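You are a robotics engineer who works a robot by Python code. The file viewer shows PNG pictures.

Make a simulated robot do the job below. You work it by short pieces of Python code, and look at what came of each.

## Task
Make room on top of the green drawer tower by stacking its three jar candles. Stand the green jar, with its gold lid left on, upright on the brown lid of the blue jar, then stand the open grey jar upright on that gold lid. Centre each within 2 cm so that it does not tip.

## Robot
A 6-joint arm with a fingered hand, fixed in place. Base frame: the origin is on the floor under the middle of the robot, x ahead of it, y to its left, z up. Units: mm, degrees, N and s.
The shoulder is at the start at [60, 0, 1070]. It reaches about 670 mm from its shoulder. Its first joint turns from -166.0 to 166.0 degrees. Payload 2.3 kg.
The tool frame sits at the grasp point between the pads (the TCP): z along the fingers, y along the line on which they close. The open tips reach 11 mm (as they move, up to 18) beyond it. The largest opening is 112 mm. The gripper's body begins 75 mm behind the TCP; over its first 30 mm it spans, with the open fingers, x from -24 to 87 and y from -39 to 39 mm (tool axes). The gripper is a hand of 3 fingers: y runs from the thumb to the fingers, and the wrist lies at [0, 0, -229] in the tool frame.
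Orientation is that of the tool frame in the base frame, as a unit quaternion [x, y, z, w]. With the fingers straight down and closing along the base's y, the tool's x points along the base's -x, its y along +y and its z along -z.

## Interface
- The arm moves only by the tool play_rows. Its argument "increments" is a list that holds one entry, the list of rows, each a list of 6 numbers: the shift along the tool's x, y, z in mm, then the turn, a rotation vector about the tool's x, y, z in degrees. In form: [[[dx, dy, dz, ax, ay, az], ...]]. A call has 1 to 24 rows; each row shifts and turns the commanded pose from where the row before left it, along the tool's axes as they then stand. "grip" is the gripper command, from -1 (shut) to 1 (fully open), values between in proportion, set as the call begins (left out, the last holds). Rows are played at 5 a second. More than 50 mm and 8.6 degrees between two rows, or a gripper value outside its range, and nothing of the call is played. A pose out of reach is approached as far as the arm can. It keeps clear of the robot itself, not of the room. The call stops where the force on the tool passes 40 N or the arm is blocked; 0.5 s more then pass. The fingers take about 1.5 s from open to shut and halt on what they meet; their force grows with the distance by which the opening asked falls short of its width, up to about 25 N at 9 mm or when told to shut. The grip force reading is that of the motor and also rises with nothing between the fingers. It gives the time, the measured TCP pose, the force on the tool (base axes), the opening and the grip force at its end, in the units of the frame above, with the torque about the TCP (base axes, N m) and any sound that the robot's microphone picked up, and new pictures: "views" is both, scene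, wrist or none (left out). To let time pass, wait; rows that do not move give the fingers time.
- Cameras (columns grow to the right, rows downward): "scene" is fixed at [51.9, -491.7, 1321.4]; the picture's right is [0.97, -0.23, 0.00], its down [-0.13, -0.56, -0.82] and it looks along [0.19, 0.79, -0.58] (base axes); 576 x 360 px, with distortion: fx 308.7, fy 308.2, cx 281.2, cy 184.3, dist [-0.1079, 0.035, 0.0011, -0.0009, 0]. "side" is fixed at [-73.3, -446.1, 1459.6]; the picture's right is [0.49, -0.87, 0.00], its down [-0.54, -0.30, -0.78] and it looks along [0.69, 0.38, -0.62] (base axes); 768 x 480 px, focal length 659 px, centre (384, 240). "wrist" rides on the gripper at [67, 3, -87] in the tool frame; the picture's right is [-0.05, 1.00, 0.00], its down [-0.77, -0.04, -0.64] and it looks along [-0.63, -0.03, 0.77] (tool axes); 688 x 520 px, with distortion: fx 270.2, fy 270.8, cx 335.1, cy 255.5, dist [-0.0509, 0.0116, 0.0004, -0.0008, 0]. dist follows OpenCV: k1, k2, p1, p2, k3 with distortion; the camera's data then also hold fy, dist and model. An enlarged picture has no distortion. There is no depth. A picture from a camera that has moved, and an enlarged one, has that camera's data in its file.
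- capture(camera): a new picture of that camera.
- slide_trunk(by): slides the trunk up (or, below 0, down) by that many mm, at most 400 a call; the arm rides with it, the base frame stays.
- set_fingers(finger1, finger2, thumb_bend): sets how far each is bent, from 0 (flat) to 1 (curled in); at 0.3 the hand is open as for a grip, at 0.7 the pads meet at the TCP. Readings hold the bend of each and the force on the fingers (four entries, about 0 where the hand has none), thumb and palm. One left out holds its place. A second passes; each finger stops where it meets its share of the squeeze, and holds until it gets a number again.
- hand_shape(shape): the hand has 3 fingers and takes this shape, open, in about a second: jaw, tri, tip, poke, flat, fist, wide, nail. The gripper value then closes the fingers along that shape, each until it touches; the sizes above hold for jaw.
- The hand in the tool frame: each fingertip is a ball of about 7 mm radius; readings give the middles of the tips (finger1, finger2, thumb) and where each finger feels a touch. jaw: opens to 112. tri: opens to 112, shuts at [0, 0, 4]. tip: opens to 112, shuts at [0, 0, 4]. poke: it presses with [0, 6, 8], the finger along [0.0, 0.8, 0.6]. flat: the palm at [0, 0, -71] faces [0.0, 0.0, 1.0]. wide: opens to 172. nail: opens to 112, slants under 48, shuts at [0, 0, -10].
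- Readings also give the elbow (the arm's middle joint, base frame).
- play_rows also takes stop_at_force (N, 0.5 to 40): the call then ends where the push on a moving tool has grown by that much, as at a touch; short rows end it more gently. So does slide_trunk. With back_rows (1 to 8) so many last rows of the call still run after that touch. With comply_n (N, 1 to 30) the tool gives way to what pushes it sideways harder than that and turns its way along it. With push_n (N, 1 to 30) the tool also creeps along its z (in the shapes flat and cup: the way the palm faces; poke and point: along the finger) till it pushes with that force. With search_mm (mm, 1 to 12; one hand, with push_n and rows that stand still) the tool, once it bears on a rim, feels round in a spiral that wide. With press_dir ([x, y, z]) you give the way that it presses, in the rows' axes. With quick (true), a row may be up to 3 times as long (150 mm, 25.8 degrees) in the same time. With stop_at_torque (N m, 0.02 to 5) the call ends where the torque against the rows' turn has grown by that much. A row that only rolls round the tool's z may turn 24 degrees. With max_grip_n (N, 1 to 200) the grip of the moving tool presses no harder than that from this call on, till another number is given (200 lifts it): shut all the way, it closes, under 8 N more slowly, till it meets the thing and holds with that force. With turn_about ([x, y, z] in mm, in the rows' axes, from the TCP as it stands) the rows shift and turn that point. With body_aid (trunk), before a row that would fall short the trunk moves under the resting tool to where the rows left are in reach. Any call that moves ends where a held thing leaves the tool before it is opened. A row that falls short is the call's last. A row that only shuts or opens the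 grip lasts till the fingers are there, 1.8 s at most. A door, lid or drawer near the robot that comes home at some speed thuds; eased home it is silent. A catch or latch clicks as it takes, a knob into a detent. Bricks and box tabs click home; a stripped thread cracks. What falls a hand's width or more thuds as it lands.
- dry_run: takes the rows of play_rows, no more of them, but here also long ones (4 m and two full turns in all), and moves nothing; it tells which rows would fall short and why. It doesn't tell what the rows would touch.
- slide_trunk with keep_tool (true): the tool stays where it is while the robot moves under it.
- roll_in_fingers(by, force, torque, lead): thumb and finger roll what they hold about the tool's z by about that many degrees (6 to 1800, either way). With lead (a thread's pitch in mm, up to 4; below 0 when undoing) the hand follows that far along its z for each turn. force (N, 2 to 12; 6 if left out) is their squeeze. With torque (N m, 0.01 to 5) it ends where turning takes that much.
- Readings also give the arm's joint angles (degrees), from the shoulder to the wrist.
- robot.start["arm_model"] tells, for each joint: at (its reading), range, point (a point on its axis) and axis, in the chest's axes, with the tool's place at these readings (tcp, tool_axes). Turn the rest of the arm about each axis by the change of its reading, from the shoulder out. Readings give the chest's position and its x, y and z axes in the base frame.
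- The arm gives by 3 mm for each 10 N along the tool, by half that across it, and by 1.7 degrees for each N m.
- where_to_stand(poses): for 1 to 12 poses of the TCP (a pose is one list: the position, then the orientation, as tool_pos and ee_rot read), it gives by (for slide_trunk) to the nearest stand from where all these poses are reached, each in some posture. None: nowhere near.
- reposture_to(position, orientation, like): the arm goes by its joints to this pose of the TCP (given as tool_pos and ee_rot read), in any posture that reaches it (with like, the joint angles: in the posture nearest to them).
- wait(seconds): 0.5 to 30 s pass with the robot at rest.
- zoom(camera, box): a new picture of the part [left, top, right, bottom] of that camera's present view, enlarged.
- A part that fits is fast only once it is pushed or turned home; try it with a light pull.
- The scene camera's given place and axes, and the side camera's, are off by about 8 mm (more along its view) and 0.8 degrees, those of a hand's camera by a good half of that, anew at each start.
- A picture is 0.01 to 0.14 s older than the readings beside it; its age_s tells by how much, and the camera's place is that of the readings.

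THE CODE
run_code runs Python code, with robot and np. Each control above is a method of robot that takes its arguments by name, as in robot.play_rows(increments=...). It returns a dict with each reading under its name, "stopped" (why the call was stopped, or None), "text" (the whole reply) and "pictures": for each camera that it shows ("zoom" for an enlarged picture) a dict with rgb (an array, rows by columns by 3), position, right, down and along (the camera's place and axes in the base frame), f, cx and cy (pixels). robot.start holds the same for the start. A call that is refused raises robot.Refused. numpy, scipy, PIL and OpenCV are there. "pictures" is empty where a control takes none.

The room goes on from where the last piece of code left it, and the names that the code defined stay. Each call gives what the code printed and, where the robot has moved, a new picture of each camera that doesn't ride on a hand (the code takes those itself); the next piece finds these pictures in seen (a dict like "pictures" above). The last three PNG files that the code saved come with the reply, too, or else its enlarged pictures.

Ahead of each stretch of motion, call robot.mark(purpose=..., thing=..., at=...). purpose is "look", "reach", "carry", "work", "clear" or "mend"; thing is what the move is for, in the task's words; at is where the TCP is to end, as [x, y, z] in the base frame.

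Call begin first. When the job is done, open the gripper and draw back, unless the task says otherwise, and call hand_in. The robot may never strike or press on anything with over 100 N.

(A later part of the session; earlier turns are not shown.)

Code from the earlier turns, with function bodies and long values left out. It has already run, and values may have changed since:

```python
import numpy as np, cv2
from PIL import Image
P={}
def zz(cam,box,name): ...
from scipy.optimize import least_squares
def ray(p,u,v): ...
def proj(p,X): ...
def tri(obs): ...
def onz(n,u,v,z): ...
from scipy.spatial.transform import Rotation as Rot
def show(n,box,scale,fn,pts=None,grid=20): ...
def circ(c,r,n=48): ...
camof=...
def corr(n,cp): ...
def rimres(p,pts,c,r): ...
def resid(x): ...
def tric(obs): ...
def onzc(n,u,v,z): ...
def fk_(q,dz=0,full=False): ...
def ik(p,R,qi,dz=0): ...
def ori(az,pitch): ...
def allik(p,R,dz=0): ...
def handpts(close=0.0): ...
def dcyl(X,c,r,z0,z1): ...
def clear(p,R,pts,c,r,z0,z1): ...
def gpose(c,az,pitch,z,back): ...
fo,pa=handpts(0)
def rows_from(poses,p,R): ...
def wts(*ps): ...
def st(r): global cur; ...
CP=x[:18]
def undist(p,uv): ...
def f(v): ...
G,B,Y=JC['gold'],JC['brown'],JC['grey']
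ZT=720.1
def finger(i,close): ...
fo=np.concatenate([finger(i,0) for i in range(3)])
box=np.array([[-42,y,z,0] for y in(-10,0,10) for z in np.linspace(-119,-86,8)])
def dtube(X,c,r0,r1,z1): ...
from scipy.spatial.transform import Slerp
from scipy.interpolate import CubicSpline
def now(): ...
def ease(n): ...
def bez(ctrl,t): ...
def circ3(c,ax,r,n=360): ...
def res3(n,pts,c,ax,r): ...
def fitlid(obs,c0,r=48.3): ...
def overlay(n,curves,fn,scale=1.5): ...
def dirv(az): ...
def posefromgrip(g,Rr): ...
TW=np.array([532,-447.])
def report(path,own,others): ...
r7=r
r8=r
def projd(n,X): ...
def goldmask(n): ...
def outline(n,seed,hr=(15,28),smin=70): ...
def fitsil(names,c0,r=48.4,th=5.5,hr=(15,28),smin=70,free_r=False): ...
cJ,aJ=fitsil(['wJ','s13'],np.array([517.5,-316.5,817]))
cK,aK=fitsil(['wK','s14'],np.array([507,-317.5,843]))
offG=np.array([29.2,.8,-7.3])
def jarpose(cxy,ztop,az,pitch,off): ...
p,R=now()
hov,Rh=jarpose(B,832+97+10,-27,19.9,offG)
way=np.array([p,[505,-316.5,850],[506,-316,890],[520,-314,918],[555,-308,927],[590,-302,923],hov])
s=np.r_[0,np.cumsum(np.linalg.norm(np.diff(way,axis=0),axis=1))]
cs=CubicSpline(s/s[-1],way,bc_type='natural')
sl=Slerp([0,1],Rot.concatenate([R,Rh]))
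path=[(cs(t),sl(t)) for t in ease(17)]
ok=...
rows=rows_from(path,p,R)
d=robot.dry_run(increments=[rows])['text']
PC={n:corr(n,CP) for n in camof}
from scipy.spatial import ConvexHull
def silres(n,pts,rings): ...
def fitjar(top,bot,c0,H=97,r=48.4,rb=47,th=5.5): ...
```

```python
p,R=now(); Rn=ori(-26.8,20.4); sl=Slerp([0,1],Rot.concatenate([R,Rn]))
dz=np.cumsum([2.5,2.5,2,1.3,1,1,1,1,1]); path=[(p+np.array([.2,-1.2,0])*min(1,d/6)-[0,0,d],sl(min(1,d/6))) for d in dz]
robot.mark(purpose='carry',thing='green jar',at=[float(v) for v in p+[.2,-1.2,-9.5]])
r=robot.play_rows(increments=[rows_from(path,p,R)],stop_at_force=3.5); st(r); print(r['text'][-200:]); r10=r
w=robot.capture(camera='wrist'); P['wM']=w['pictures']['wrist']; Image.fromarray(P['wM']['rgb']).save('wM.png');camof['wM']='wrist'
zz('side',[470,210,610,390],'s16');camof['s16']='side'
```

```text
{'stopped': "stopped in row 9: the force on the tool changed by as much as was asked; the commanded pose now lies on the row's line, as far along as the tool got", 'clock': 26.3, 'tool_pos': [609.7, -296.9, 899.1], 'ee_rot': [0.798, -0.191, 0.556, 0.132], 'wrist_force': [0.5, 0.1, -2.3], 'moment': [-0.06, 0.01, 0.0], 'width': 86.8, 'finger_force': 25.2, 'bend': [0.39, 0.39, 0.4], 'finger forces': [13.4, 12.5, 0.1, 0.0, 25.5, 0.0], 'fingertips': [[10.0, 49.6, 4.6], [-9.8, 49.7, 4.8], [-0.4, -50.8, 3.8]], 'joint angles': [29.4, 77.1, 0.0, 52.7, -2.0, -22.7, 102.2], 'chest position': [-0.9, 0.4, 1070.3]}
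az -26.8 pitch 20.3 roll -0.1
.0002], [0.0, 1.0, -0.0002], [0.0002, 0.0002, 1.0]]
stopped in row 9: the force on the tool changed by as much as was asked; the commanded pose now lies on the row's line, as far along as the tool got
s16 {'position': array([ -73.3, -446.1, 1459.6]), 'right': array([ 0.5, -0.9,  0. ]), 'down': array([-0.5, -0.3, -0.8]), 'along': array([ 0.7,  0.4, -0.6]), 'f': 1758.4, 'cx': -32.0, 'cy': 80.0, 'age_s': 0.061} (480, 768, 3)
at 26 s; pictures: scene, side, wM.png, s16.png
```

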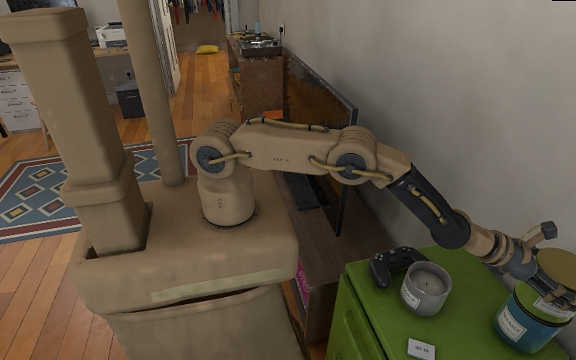

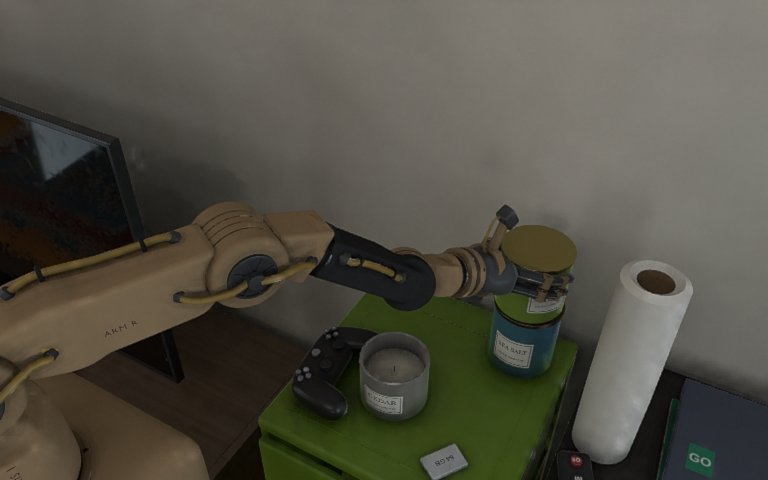

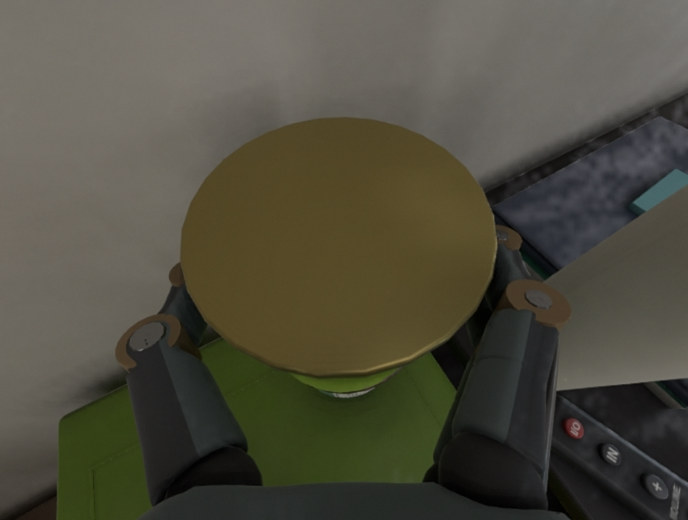

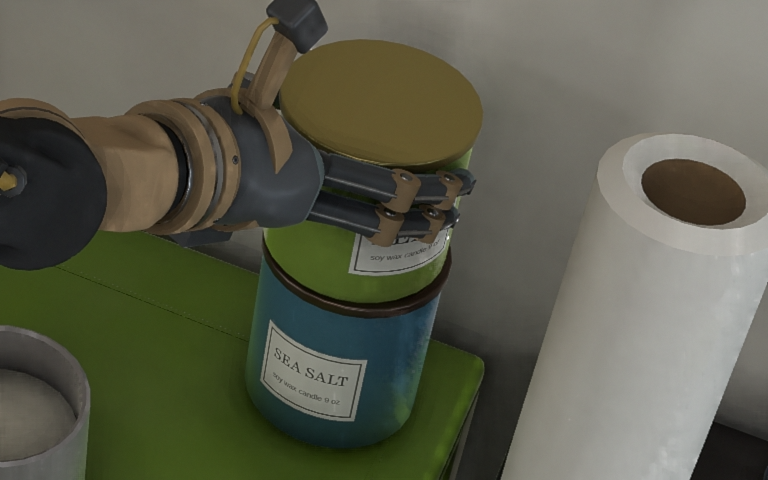

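```python
PC={n:corr(n,CP) for n in camof}
print('stick near',tric([('s6',220,403),('w4',359,214),('c3',192,184)]),'stick far',tric([('s6',280,311),('w4',356,273),('c3',229,172)]))
print('dpad',tric([('s6',137,458),('w4',391,165),('c3',160,182)]))
for z in(735,745): print([onzc('wC',u,v,z) for u,v in((300,390),(345,440),(215,440))],[onzc('w4',u,v,z) for u,v in((243,125),(270,280),(275,340))])
def ctrlclear(X,rad):
    # controller taken as a block up to 760 (handles), with a higher part (sticks) up to 772
    def bx(lo,hi):
        d=np.maximum(np.maximum(lo-X,X-hi),0); return np.linalg.norm(d,axis=1)
    return (np.minimum(bx(np.array([360,-140,700]),np.array([535,-35,760])),bx(np.array([405,-98,700]),np.array([490,-35,772])))-rad).min()
p,R=now(); G2=np.array([611.8,-298.3,929.,48.4])
AZ,PI,ZY,BK=-6,18,779,1.5
py,Ry=gpose(Y,AZ,PI,ZY,BK)
bd=-dirv(-26.8)
way=np.array([p,p+bd*35,p+bd*75+[0,0,-1],[490,-215,882],[440,-176,848],gpose(Y,AZ,PI,812,42)[0],gpose(Y,AZ,PI,788,32)[0],gpose(Y,AZ,PI,780,15)[0],py])
s=np.r_[0,np.cumsum(np.linalg.norm(np.diff(way,axis=0),axis=1))]; u=s/s[-1]; cs=CubicSpline(u,way,bc_type='natural')
sl=Slerp([0,1],Rot.concatenate([R,Ry]))
def sm(t): t=np.clip(t,0,1); return t*t*(3-2*t)
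path=[(cs(t),sl(sm((t-u[2]*.8)/(u[5]-u[2]*.8)))) for t in ease(22)]
H=np.r_[fo,pa,box]; qq=np.array(cur['joint angles'])
for a,b in path:
    qq,e=ik(a,b,qq)
    print(a,'green %.1f grey %.1f ctrl %.1f'%(clear(a,b,H,G2,48.5,ZT,929).min(),clear(a,b,H,Y,47,ZT,798.4).min(),ctrlclear(a+b.apply(H[:,:3]),H[:,3])),qq)
hovY=[gpose(Y,AZ,PI,880,BK),(np.array([500,-230,1010.]),ori(-18,PI)),gpose(G2,-27,PI,1010,BK),gpose(G2,-27,PI,987,BK)]
print(robot.dry_run(increments=[rows_from(path,p,R)])['text'])
print(robot.dry_run(increments=[rows_from(path[1::2]+hovY,p,R)])['text'])
for a,b in hovY: qq,e=ik(a,b,qq);print(qq)
```

```text
stick near [425.2 -79.6 762.8] stick far [466.2 -73.8 760.7]
dpad [400.7 -67.2 757.4]
[array([ 396.1, -131.6,  735. ]), array([ 374. , -131.9,  735. ]), array([407.5, -99.5, 735. ])] [array([ 390.2, -133.2,  735. ]), array([ 492.8, -108.7,  735. ]), array([ 539.4, -100.6,  735. ])]
[array([ 397.3, -133.8,  745. ]), array([ 376.1, -134.1,  745. ]), array([ 408.2, -103. ,  745. ])] [array([ 383. , -135.7,  745. ]), array([ 483.3, -111.8,  745. ]), array([ 528.8, -103.9,  745. ])]
[ 608.2 -296.1  899.1] green 2.7 grey 105.1 ctrl 166.2 [ 29.2  76.6   0.   54.1  -0.4 -23.8 101.3]
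[ 603.9 -293.9  899.1] green 4.6 grey 103.5 ctrl 164.8 [ 29.2  75.    0.   57.7   0.7 -26.1 101.3]
[ 596.7 -290.2  899.1] green 7.4 grey 100.7 ctrl 162.6 [ 29.2  72.7   0.   63.1   2.2 -29.6 101.6]
[ 586.8 -285.2  899.1] green 10.8 grey 96.9 ctrl 159.6 [ 29.3  70.    0.   69.6   3.9 -34.  102.1]
[ 574.3 -279.2  899.1] green 16.7 grey 93.5 ctrl 156.2 [ 29.4  67.1   0.   76.8   5.6 -39.  103. ]
[ 559.4 -272.2  899. ] green 26.2 grey 91.3 ctrl 152.3 [ 29.6  64.1   0.   84.4   7.2 -44.5 104.1]
[ 543.3 -263.4  898.1] green 38.3 grey 90.1 ctrl 147.3 [ 29.9  61.4   0.   92.1   8.6 -50.4 105.6]
[ 527.  -251.6  895.7] green 50.7 grey 87.4 ctrl 139.9 [ 30.4  59.4   0.   99.4   8.7 -56.9 107.8]
[ 511.3 -237.2  891.3] green 63.1 grey 82.6 ctrl 128.8 [ 31.2  58.3   0.  106.    7.9 -64.  110.2]
[ 496.1 -221.4  885. ] green 76.1 grey 75.8 ctrl 118.5 [ 32.3  58.3   0.  111.7   6.4 -71.4 112.4]
[ 481.  -205.8  877. ] green 89.7 grey 68.9 ctrl 107.7 [ 34.   59.4   0.  116.2   4.2 -78.7 113.9]
[ 465.7 -192.   867.2] green 104.0 grey 60.2 ctrl 92.3 [ 36.3  61.5   0.  119.4   1.7 -85.6 114.6]
[ 449.6 -180.9  855.5] green 119.4 grey 46.2 ctrl 77.5 [ 39.1  64.5   0.  121.5  -1.  -91.7 114.4]
[ 432.6 -173.1  841.9] green 135.5 grey 33.6 ctrl 62.4 [ 42.4  68.3   0.  122.5  -3.8 -96.9 113.3]
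[ 418.4 -168.7  826.5] green 148.9 grey 25.0 ctrl 46.4 [  45.4   72.6    0.   121.9   -6.1 -100.5  111.8]
[ 413.4 -167.3  809.6] green 153.7 grey 21.3 ctrl 29.5 [  46.5   77.1    0.   119.1   -6.7 -101.9  111.2]
[ 418.6 -167.9  793.8] green 148.7 grey 16.2 ctrl 14.3 [  45.5   81.     0.   114.4   -6.1 -101.3  111.6]
[ 428.8 -169.   784.1] green 138.7 grey 12.3 ctrl 6.2 [ 43.8  83.1   0.  110.1  -5.5 -99.3 112.4]
[ 439.2 -170.1  780.2] green 128.5 grey 9.2 ctrl 4.3 [ 42.1  84.    0.  107.   -5.1 -97.1 113. ]
[ 447.2 -170.9  779.2] green 120.8 grey 6.3 ctrl 4.5 [ 40.9  84.1   0.  105.   -4.8 -95.3 113.4]
[ 452.1 -171.4  779. ] green 116.0 grey 4.4 ctrl 4.8 [ 40.2  84.2   0.  103.9  -4.7 -94.2 113.7]
[ 453.7 -171.6  779. ] green 114.5 grey 3.7 ctrl 5.0 [ 40.   84.2   0.  103.5  -4.7 -93.8 113.7]
every row is in reach
fingertips at the last pose, as now bent (base frame): [[456.0, -223.0, 788.0], [450.0, -222.0, 769.0], [463.0, -122.0, 779.0]]
every row is in reach
fingertips at the last pose, as now bent (base frame): [[595.0, -347.0, 995.0], [589.0, -344.0, 976.0], [637.0, -255.0, 986.0]]
[ 40.   58.7   0.  123.8  -7.7 -88.1 114.4]
[ 34.9  32.9   0.  115.8 -11.2 -49.6 115.9]
[ 29.1  59.    0.   61.5  -5.7 -14.6 102.2]
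[ 29.1  62.2   0.   61.5  -2.9 -18.3 101.2]
at 26 s; pictures: scene, side
```

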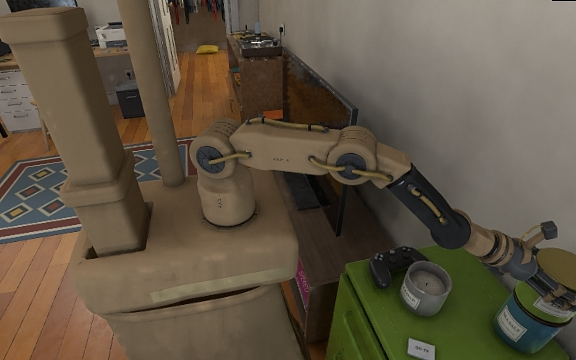

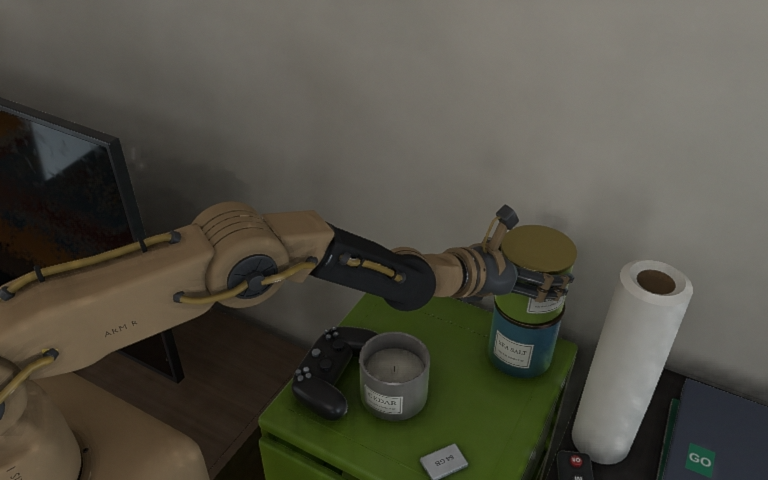

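```python
robot.mark(purpose='clear',thing='green jar',at=[float(v) for v in cur['tool_pos']])
r=robot.play_rows(increments=[[[0,0,0,0,0,0]]],grip=1); st(r); print(r['text'][-200:]); r11=r
w=robot.capture(camera='wrist'); P['wN']=w['pictures']['wrist']; Image.fromarray(P['wN']['rgb']).save('wN.png');camof['wN']='wrist'
zz('side',[470,210,610,390],'s17');camof['s17']='side'
```

```text
{'stopped': None, 'clock': 27.6, 'tool_pos': [609.6, -296.6, 899.1], 'ee_rot': [0.798, -0.19, 0.557, 0.13], 'wrist_force': [-0.1, 0.2, 0.1], 'moment': [-0.01, 0.02, 0.0], 'width': 111.4, 'finger_force': 0.0, 'bend': [0.3, 0.3, 0.3], 'finger forces': [0.0, 0.0, 0.0, 0.0, 0.0, 0.0], 'fingertips': [[9.6, 62.3, 4.5], [-9.5, 63.1, 4.8], [0.5, -62.4, 3.0]], 'joint angles': [29.4, 77.2, 0.0, 52.6, -2.1, -22.7, 102.4], 'chest position': [-0.2, 0.6, 1069.7]}
az -26.5 pitch 20.2 roll -0.2
rn about the tool's z of: [70.0, -270.0]
trunk travel left (down, up): [-425.0, 165.0]
chest position: [-0.2, 0.6, 1069.7]
chest axes: [[1.0, 0.0, 0.0001], [0.0, 1.0, -0.0004], [-0.0001, 0.0004, 1.0]]
s17 {'position': array([ -73.3, -446.1, 1459.6]), 'right': array([ 0.5, -0.9,  0. ]), 'down': array([-0.5, -0.3, -0.8]), 'along': array([ 0.7,  0.4, -0.6]), 'f': 1758.4, 'cx': -32.0, 'cy': 80.0, 'age_s': 0.079} (480, 768, 3)
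at 28 s; pictures: scene, side, wN.png, s17.png
```

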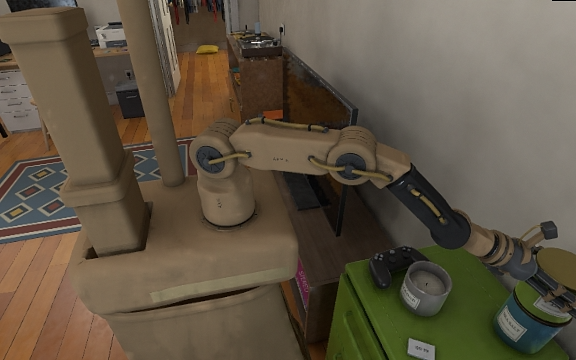

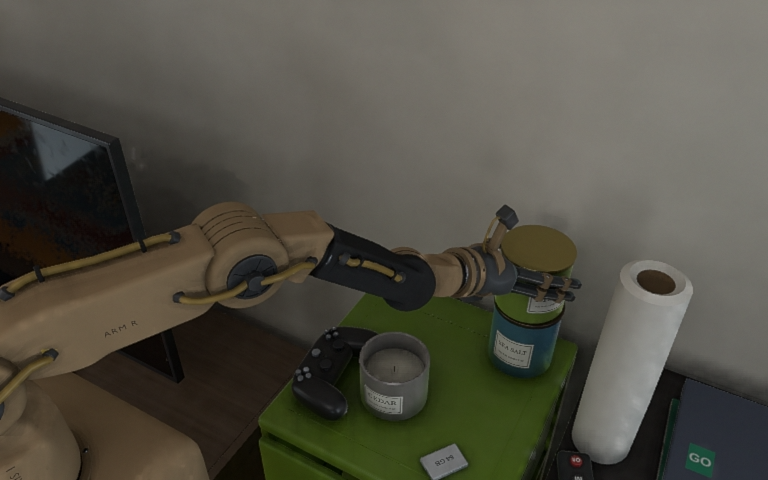

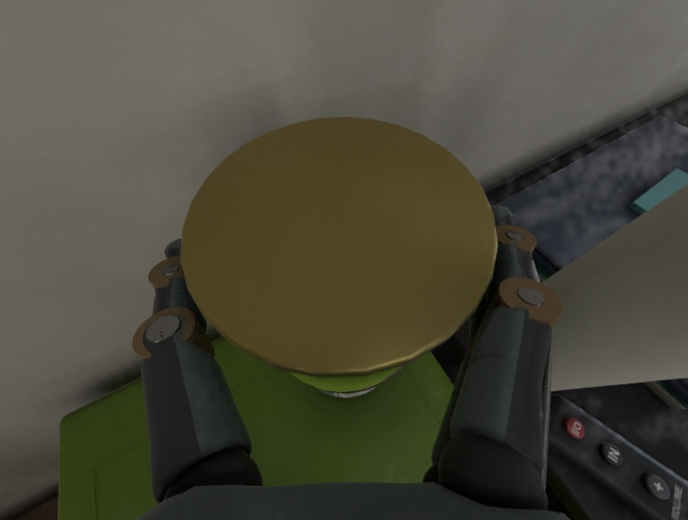

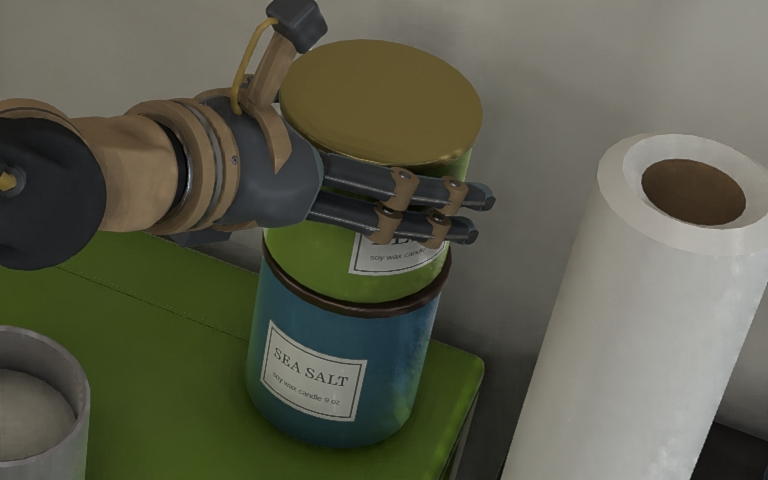

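```python
p,R=now(); rows=rows_from(path,p,R)
d=robot.dry_run(increments=[rows])['text']; print(d)
if 'every row is in reach' in d:
    robot.mark(purpose='reach',thing='grey jar',at=[float(v) for v in py])
    r=robot.play_rows(increments=[rows],grip=1); st(r); print(py); r12=r
    w=robot.capture(camera='wrist'); P['wO']=w['pictures']['wrist']; Image.fromarray(P['wO']['rgb']).save('wO.png');camof['wO']='wrist'
    zz('side',[280,290,480,450],'s18');camof['s18']='side'
    zz('side',[470,210,610,390],'s19');camof['s19']='side'
```

```text
every row is in reach
fingertips at the last pose, as now bent (base frame): [[455.0, -235.0, 788.0], [448.0, -235.0, 770.0], [464.0, -110.0, 780.0]]
{'stopped': None, 'clock': 32.4, 'tool_pos': [453.0, -171.3, 780.2], 'ee_rot': [0.809, -0.043, 0.586, 0.032], 'wrist_force': [0.0, -0.3, -0.2], 'moment': [0.0, 0.0, 0.0], 'width': 111.9, 'finger_force': 0.1, 'bend': [0.3, 0.3, 0.3], 'finger forces': [0.0, 0.0, 0.0, 0.0, 0.0, 0.1], 'fingertips': [[9.6, 62.3, 4.5], [-10.7, 63.2, 5.0], [0.4, -64.3, 2.5]], 'joint angles': [39.8, 83.7, 0.0, 104.0, -4.4, -93.6, 113.6], 'chest position': [-0.6, 0.7, 1069.7]}
az -6.2 pitch 18.2 roll 0.1
[ 453.7 -171.6  779. ]
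s18 {'position': array([ -73.3, -446.1, 1459.6]), 'right': array([ 0.5, -0.9,  0. ]), 'down': array([-0.5, -0.3, -0.8]), 'along': array([ 0.7,  0.4, -0.6]), 'f': 1978.2, 'cx': 396.0, 'cy': -150.0, 'age_s': 0.103} (480, 768, 3)
s19 {'position': array([ -73.3, -446.1, 1459.6]), 'right': array([ 0.5, -0.9,  0. ]), 'down': array([-0.5, -0.3, -0.8]), 'along': array([ 0.7,  0.4, -0.6]), 'f': 1758.4, 'cx': -32.0, 'cy': 80.0, 'age_s': 0.103} (480, 768, 3)
at 32 s; pictures: scene, side, wO.png, s18.png, s19.png
```

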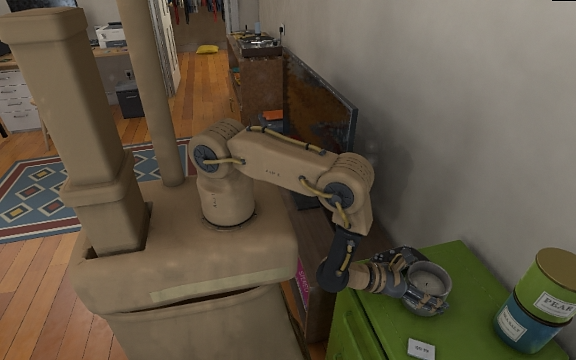

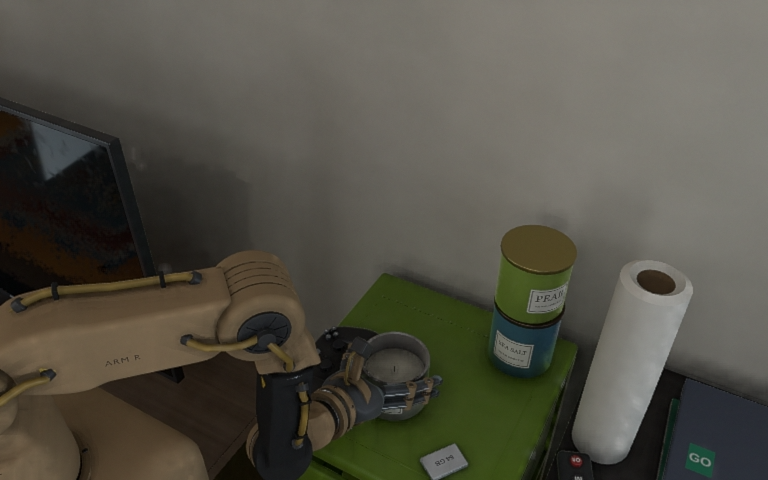

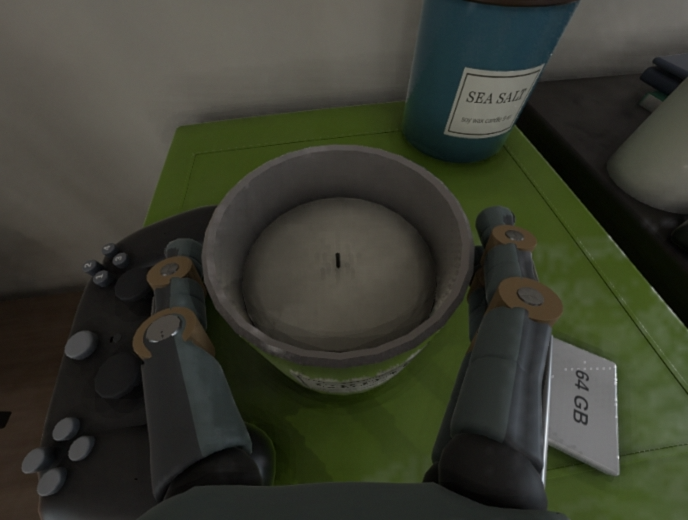

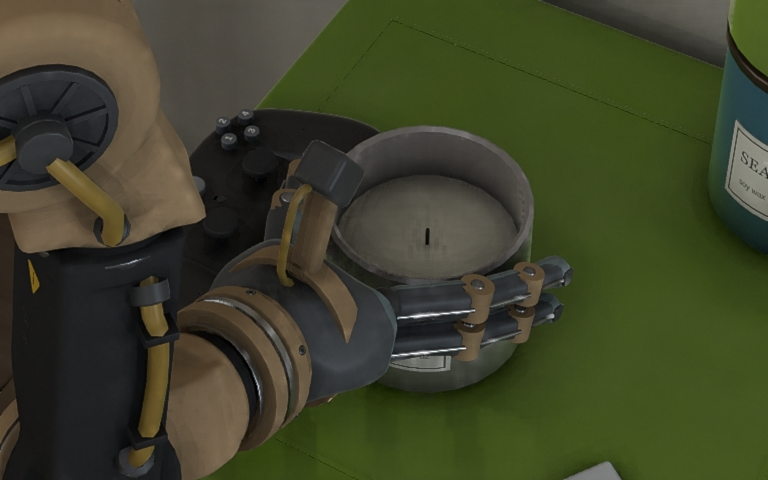

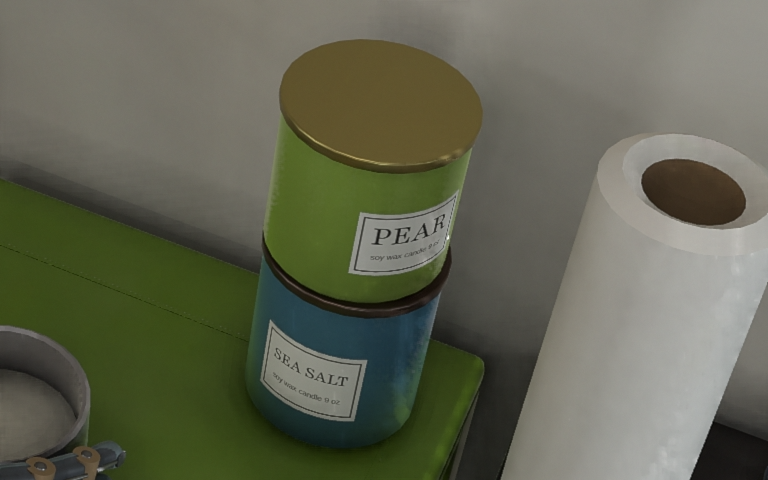

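```python
PC={n:corr(n,CP) for n in camof}
cO,aO=fitlid({'wO':[(202,255),(212,212),(242,176),(290,152),(338,145),(390,153),(437,176),(465,210),(474,250),(463,292),(428,329),(385,351),(338,357),(290,350),(245,328),(213,295)],'s18':[(345,157),(385,133),(428,126),(475,135),(515,162),(533,205)]},Y[:3],46.9)
p,R=now(); d=cO-p; print('ahead',d@dirv(-6.2),'left',d@dirv(83.8),'up',d[2])
cN,aN=fitlid({'wN':[(181,250),(192,200),(225,157),(280,126),(340,117),(400,125),(452,155),(485,199),(497,245),(482,297),(440,342),(390,366),(338,372),(282,364),(230,337),(195,297)],'s19':[(279,97),(293,64),(328,44),(370,39),(420,48),(460,74),(482,113),(465,151),(430,163),(392,166),(340,156),(298,131)]},[611,-298,929],48.4)
```

```text
centre [ 458.5 -172.8  798.5] tilt 3.3 toward az -19 rms 1.88
ahead 5.6337813589857 left -0.8669460991686663 up 18.34884740599057
centre [ 609.7 -298.3  928.3] tilt 0.9 toward az -127 rms 1.27
at 32 s; pictures: none, as the robot has not moved
```

```python
zz('wrist',[190,130,490,400],'wP');camof['wP']='wrist';PC={n:corr(n,CP) for n in camof}
ptsO=[(202,255),(212,212),(242,176),(290,152),(338,145),(390,153),(437,176),(465,210),(474,250),(463,292),(428,329),(385,351),(338,357),(290,350),(245,328),(213,295)]
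s=least_squares(lambda v:res3('wO',ptsO,v,np.array([0,0,1.]),46.9),Y[:3]); print(s.x,np.sqrt(np.mean(s.fun**2)),'ahead',(s.x-p)@dirv(-6.2))
up=np.array([0,0,1.])
overlay('wP',[circ3(Y[:3],up,Y[3],60),circ3(np.array([Y[0],Y[1],723]),up,45.5,60),np.array([[Y[0],Y[1],z] for z in(768,775,782)])],'a.png')
```

```text
wP {'position': array([ 394.9, -167. ,  871.7]), 'right': array([-0.1, -1. , -0. ]), 'down': array([-0.8,  0.1, -0.5]), 'along': array([ 0.5, -0. , -0.8]), 'f': 503.1, 'cx': 333.8, 'cy': 239.7, 'age_s': 0.054} (516, 688, 3)
[ 458.9 -172.6  797.5] 1.9217195695190261 ahead 5.971410448962192
at 32 s; pictures: wP.png, a.png
```

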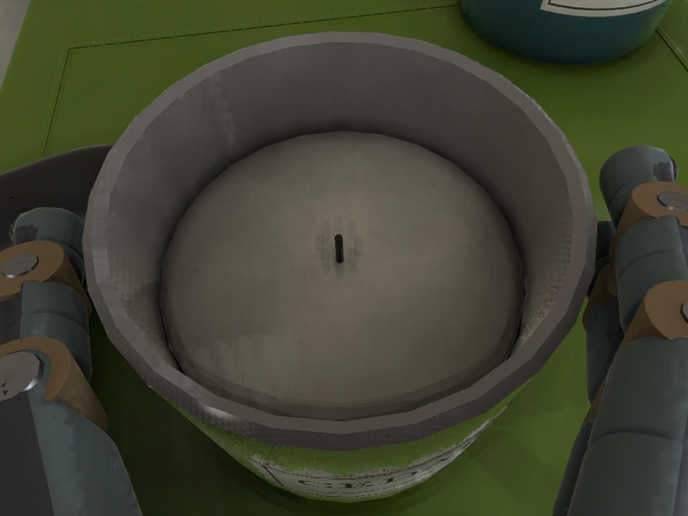

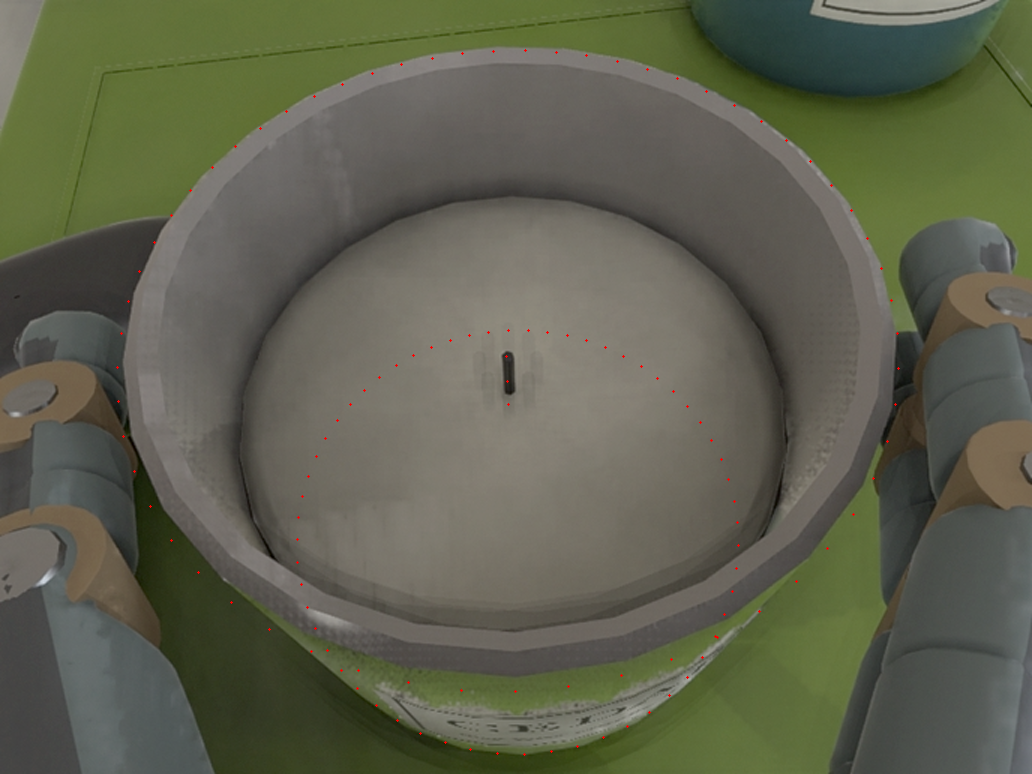

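```python
inner=np.array([(515,64),(160,350),(860,350),(515,631),(205,215),(340,104),(690,104),(815,215),(830,460),(700,587),(330,585),(185,465),(410,622),(615,620)])/1.5
wax=np.array([(515,197),(390,220),(290,300),(243,420),(640,222),(740,305),(785,420)])/1.5
def f(v):
    return np.r_[res3('wP',inner,np.array([v[0],v[1],798.4]),up,v[2]),res3('wP',wax,np.array([v[0],v[1],v[3]]),up,v[2]),(proj(PC['wP'],np.array([v[0],v[1],v[3]+v[4]]))[0]-[339,261]),(v[4]-1)/1.]
s=least_squares(f,[455,-172,42,768,1],loss='soft_l1'); print(s.x,np.sqrt(np.mean(s.fun**2)),'ahead',(np.r_[s.x[:2],0]-p)@dirv(-6.2))
s=least_squares(lambda v:res3('wP',inner,np.array([v[0],v[1],798.4]),up,v[2]),[455,-172,42]); print(s.x,np.sqrt(np.mean(s.fun**2)),'ahead',(np.r_[s.x[:2],0]-p)@dirv(-6.2))
```

```text
[ 455.7 -172.2   42.4  769.9    0.9] 2.0051392384109086 ahead 2.8140727161672463
[ 455.7 -172.3   42.4] 2.1719068995570785 ahead 2.810309129776847
at 32 s; pictures: none, as the robot has not moved
```

```python
robot.mark(purpose='reach',thing='grey jar',at=[float(v) for v in cur['tool_pos']])
r=robot.play_rows(increments=[[[0,0,0,0,0,0]]],grip=-1); st(r); print(r.get('touch')); r13=r
p,R=now(); print('touch ahead',[round(float(R.apply(t)@dirv(-6.2)),1) for t in r['touch']])
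zz('wrist',[190,130,490,400],'wQ');camof['wQ']='wrist'
zz('side',[280,290,480,450],'s20');camof['s20']='side'
```

```text
{'stopped': None, 'clock': 34.4, 'tool_pos': [453.0, -170.8, 780.5], 'ee_rot': [0.809, -0.043, 0.586, 0.034], 'wrist_force': [1.4, 1.4, 0.2], 'moment': [-0.1, -0.01, -0.07], 'width': 85.6, 'finger_force': 24.8, 'bend': [0.39, 0.39, 0.4], 'finger forces': [13.0, 12.2, 0.0, 0.0, 26.3, 0.1], 'fingertips': [[10.0, 50.2, 5.3], [-9.8, 49.2, 5.7], [0.4, -48.8, 4.6]], 'joint angles': [39.7, 83.7, 0.0, 104.2, -4.1, -93.8, 113.5], 'chest position': [-0.7, 1.0, 1069.7]}
az -6.4 pitch 18.1 roll 0.3
[[9.9, 45.9, 4.8], [-10.6, 46.6, 5.4], [-0.2, -44.9, -2.4]]
touch ahead [7.6, 1.8, -2.3]
wQ {'position': array([ 392.7, -166.7,  871. ]), 'right': array([-0.1, -1. , -0. ]), 'down': array([-0.8,  0.1, -0.5]), 'along': array([ 0.5, -0. , -0.8]), 'f': 503.1, 'cx': 333.8, 'cy': 239.7, 'age_s': 0.04} (516, 688, 3)
s20 {'position': array([ -73.3, -446.1, 1459.6]), 'right': array([ 0.5, -0.9,  0. ]), 'down': array([-0.5, -0.3, -0.8]), 'along': array([ 0.7,  0.4, -0.6]), 'f': 1978.2, 'cx': 396.0, 'cy': -150.0, 'age_s': 0.09} (480, 768, 3)
at 34 s; pictures: scene, side, wQ.png, s20.png
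```

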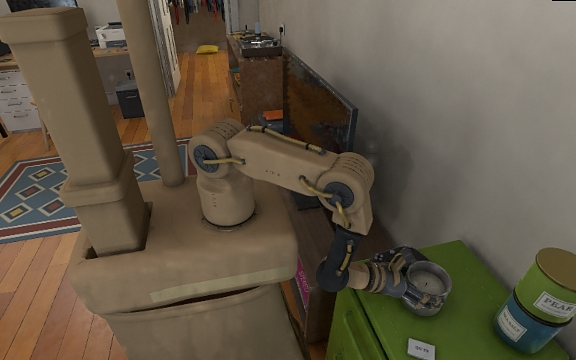

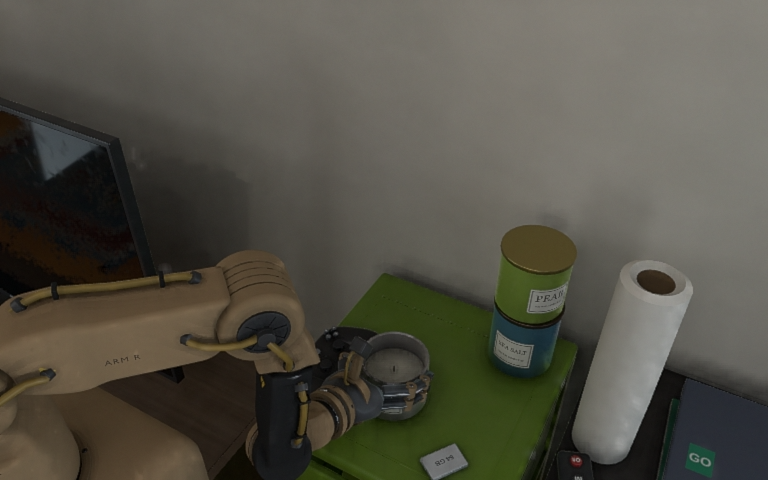

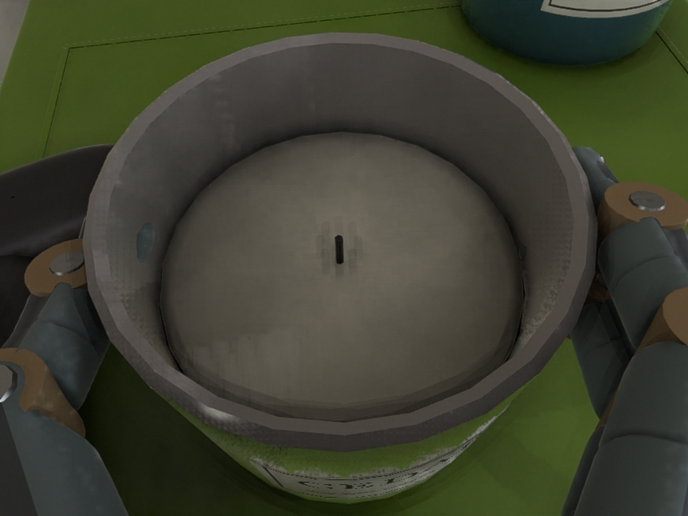

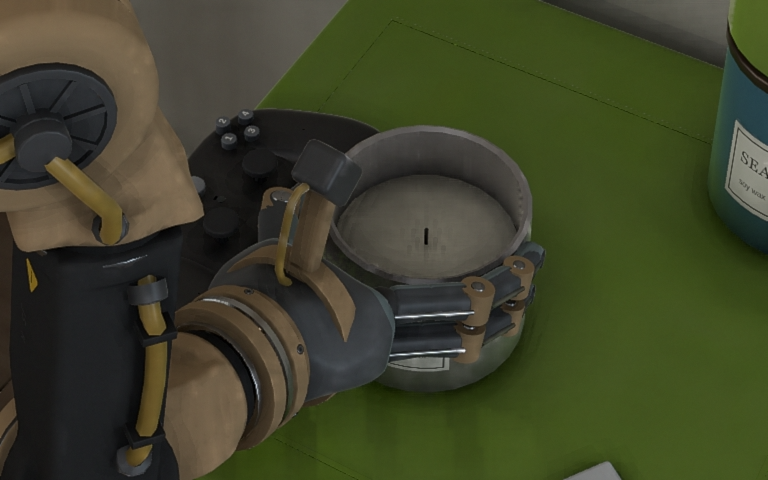

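```python
p,R=now()
path=[(p+np.array([1,-1,28.])*t,R) for t in ease(5)]
robot.mark(purpose='carry',thing='grey jar',at=[float(v) for v in path[-1][0]])
r=robot.play_rows(increments=[rows_from(path,p,R)]); st(r); print(r.get('touch')); r14=r
zz('wrist',[190,130,490,400],'wR');camof['wR']='wrist'
zz('side',[280,290,480,450],'s21');camof['s21']='side'
```

```text
{'stopped': None, 'clock': 35.9, 'tool_pos': [455.6, -172.8, 809.1], 'ee_rot': [0.809, -0.044, 0.586, 0.033], 'wrist_force': [-0.6, -0.5, -3.8], 'moment': [0.0, -0.02, 0.01], 'width': 85.6, 'finger_force': 25.1, 'bend': [0.39, 0.39, 0.4], 'finger forces': [13.3, 12.2, 0.1, 0.0, 25.7, 0.0], 'fingertips': [[10.0, 50.2, 5.3], [-9.8, 49.2, 5.7], [0.4, -48.8, 4.6]], 'joint angles': [39.8, 76.6, 0.0, 110.5, -4.7, -92.9, 113.7], 'chest position': [-0.1, 0.5, 1069.7]}
az -6.3 pitch 18.2 roll 0.1
[[10.6, 46.9, 4.9], [-10.7, 45.8, 4.7], [-0.4, -44.7, -2.2]]
wR {'position': array([ 394.2, -168.4,  898.8]), 'right': array([-0.1, -1. , -0. ]), 'down': array([-0.8,  0.1, -0.5]), 'along': array([ 0.5, -0. , -0.8]), 'f': 503.1, 'cx': 333.8, 'cy': 239.7, 'age_s': 0.026} (516, 688, 3)
s21 {'position': array([ -73.3, -446.1, 1459.6]), 'right': array([ 0.5, -0.9,  0. ]), 'down': array([-0.5, -0.3, -0.8]), 'along': array([ 0.7,  0.4, -0.6]), 'f': 1978.2, 'cx': 396.0, 'cy': -150.0, 'age_s': 0.075} (480, 768, 3)
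at 36 s; pictures: scene, side, wR.png, s21.png
```

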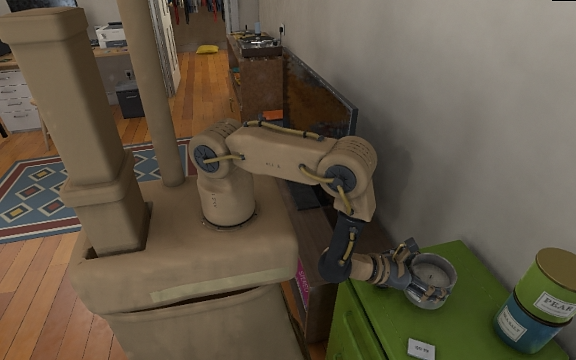

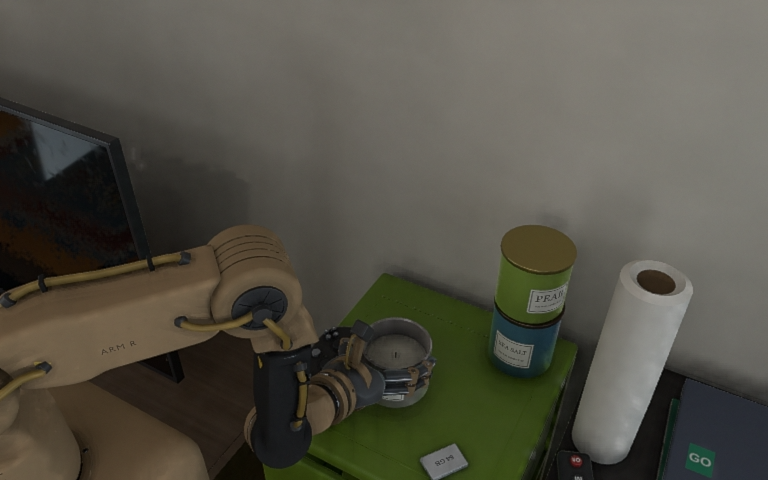

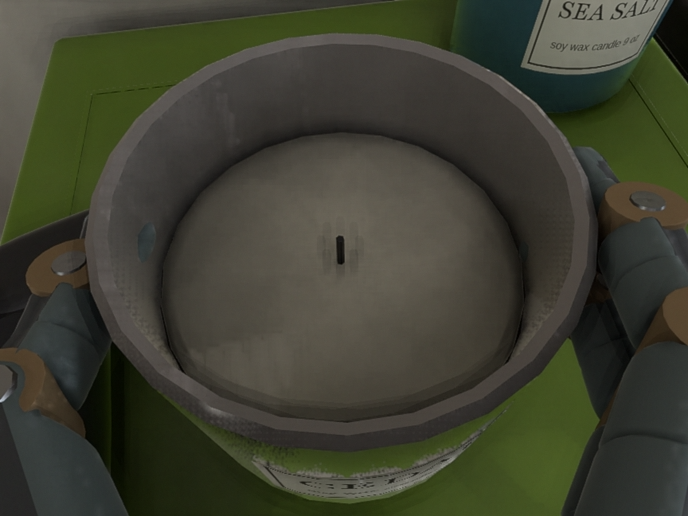

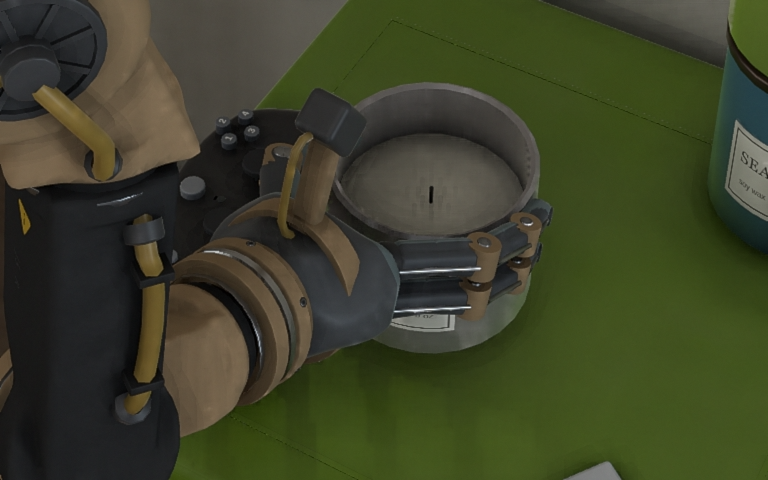

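```python
R12=Rot.from_quat(r12['ee_rot']); offY=R12.inv().apply(np.array([455.6,-172.2,798.3])-r12['tool_pos']); print(offY)
G2=np.array([610.7,-298.6,929.,48.4]); HY=78.2
p,R=now()
hov,Rh=jarpose(G2,929+HY+10,-27,18.2,offY)
way=np.array([p,[461,-177,860],[477,-190,935],[510,-218,998],[553,-253,1020],[590,-283,1014],hov])
s=np.r_[0,np.cumsum(np.linalg.norm(np.diff(way,axis=0),axis=1))]; cs=CubicSpline(s/s[-1],way,bc_type='natural')
sl=Slerp([0,1],Rot.concatenate([R,Rh])); path=[(cs(t),sl(t)) for t in ease(20)]
ok=True; qq=np.array(cur['joint angles'])
for a,b in path:
    top=a+b.apply(offY); base=np.r_[circ(top-[0,0,HY],47.5),circ(top-[0,0,40],47.5),circ(top,47.5)]
    c=[dcyl(base,G2,48.7,ZT,929).min(),clear(a,b,H,G2,48.7,ZT,929).min(),clear(a,b,H,TW,45,ZT,1010).min()]
    qq,e=ik(a,b,qq); print(a,np.array(c),qq); ok&=min(c)>8
rows=rows_from(path,p,R); d=robot.dry_run(increments=[rows])['text']; print(d)
if ok and 'every row is in reach' in d:
    robot.mark(purpose='carry',thing='grey jar',at=[float(v) for v in hov])
    r=robot.play_rows(increments=[rows]); st(r); print(hov,r.get('touch')); r15=r
    zz('wrist',[190,130,490,400],'wS');camof['wS']='wrist'
    zz('side',[470,150,630,390],'s22');camof['s22']='side'
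    zz('scene',[476,200,576,350],'c11');camof['c11']='scene'
```

```text
[18.   0.6 -3.1]
[ 455.8 -173.   811.2] [100.7 111.3 171.8] [ 39.5  76.1   0.  110.9  -4.3 -92.8 113.7]
[ 456.4 -173.4  817.4] [100.  111.  171.4] [ 39.2  74.5   0.  112.2  -3.8 -92.6 113.9]
[ 457.3 -174.2  827.6] [ 98.7 110.5 170.6] [ 38.7  72.    0.  114.3  -2.9 -92.2 114. ]
[ 458.8 -175.3  841.4] [ 96.9 109.7 169.4] [ 38.   68.5   0.  117.   -1.9 -91.4 114.3]
[ 460.8 -176.9  858.6] [ 94.3 108.3 167.6] [ 37.2  64.1   0.  119.8  -0.8 -89.8 114.5]
[ 463.8 -179.2  878.5] [ 90.5 106.  165. ] [ 36.2  59.    0.  122.5   0.  -87.  114.6]
[ 468.  -182.5  900.6] [ 85.1 102.4 161.1] [ 35.1  53.5   0.  124.5   0.4 -82.9 114.6]
[ 473.8 -187.3  924.2] [ 77.6  97.  155.4] [ 34.   47.7   0.  125.4   0.2 -77.2 114.3]
[ 481.6 -193.9  948.6] [ 67.3  93.2 147.4] [ 33.   42.2   0.  124.7  -0.6 -69.9 113.8]
[ 491.8 -202.7  972.2] [ 53.8  90.6 136.8] [ 32.1  37.9   0.  122.1  -1.9 -61.7 113.1]
[ 505.  -213.9  992.5] [ 36.7  87.6 123.5] [ 31.4  35.6   0.  117.4  -3.4 -53.3 112.3]
[ 521.3 -227.2 1007.5] [ 24.   84.9 108.1] [ 30.8  35.7   0.  110.7  -4.8 -45.5 111.4]
[ 539.4 -241.9 1016.6] [27.5 82.1 93.1] [ 30.4  37.9   0.  102.6  -6.  -38.4 110.4]
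[ 557.2 -256.5 1020.5] [31.4 79.3 79.7] [ 30.1  41.5   0.   93.9  -6.9 -32.3 109.4]
[ 573.2 -269.6 1020. ] [30.9 75.8 68.3] [ 29.9  45.8   0.   85.4  -7.4 -27.2 108.2]
[ 586.4 -280.2 1015.9] [26.8 70.7 60.8] [ 29.7  50.1   0.   77.8  -7.2 -23.3 106.8]
[ 596.2 -287.7 1009.8] [20.7 64.3 56.6] [ 29.5  54.    0.   71.6  -6.3 -20.5 105. ]
[ 603.1 -292.8 1004.1] [15.  58.7 54.5] [ 29.3  57.1   0.   66.9  -5.2 -18.5 103.2]
[ 607.2 -295.8 1000.4] [11.3 55.2 53.6] [ 29.2  59.1   0.   63.8  -4.4 -17.2 102. ]
[ 608.6 -296.8  999.1] [10.  54.  53.3] [ 29.2  59.8   0.   62.8  -4.1 -16.7 101.6]
every row is in reach
fingertips at the last pose, as now bent (base frame): [[593.0, -346.0, 1006.0], [587.0, -342.0, 987.0], [634.0, -256.0, 997.0]]
{'stopped': None, 'clock': 40.2, 'tool_pos': [609.4, -298.5, 997.0], 'ee_rot': [0.789, -0.191, 0.568, 0.136], 'wrist_force': [0.2, -0.1, -4.0], 'moment': [0.02, 0.0, 0.04], 'width': 85.4, 'finger_force': 24.7, 'bend': [0.39, 0.4, 0.4], 'finger forces': [13.3, 12.5, 0.0, 0.1, 25.2, 0.0], 'fingertips': [[10.0, 50.2, 5.3], [-9.8, 49.2, 5.7], [0.4, -48.8, 4.6]], 'joint angles': [29.2, 59.9, 0.0, 62.6, -4.4, -16.4, 101.8], 'chest position': [0.1, -0.7, 1070.5]}
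az -27.1 pitch 18.5 roll -0.1
[ 608.6 -296.8  999.1] [[9.3, 46.0, 5.1], [-10.5, 46.6, 4.2], [-0.2, -43.8, -1.5]]
wS {'position': array([ 554.1, -272.3, 1089.7]), 'right': array([-0.5, -0.9, -0. ]), 'down': array([-0.7,  0.4, -0.5]), 'along': array([ 0.5, -0.2, -0.8]), 'f': 503.1, 'cx': 333.8, 'cy': 239.7, 'age_s': 0.049} (516, 688, 3)
s22 {'position': array([ -73.3, -446.1, 1459.6]), 'right': array([ 0.5, -0.9,  0. ]), 'down': array([-0.5, -0.3, -0.8]), 'along': array([ 0.7,  0.4, -0.6]), 'f': 1318.8, 'cx': 52.0, 'cy': 180.0, 'age_s': 0.098} (480, 768, 3)
c11 {'position': array([  51.9, -491.7, 1321.4]), 'right': array([ 1. , -0.2,  0. ]), 'down': array([-0.1, -0.6, -0.8]), 'along': array([ 0.2,  0.8, -0.6]), 'f': 673.7, 'cx': -133.4, 'cy': -35.5, 'age_s': 0.055} (358, 576, 3)
at 40 s; pictures: scene, side, wS.png, s22.png, c11.png
```

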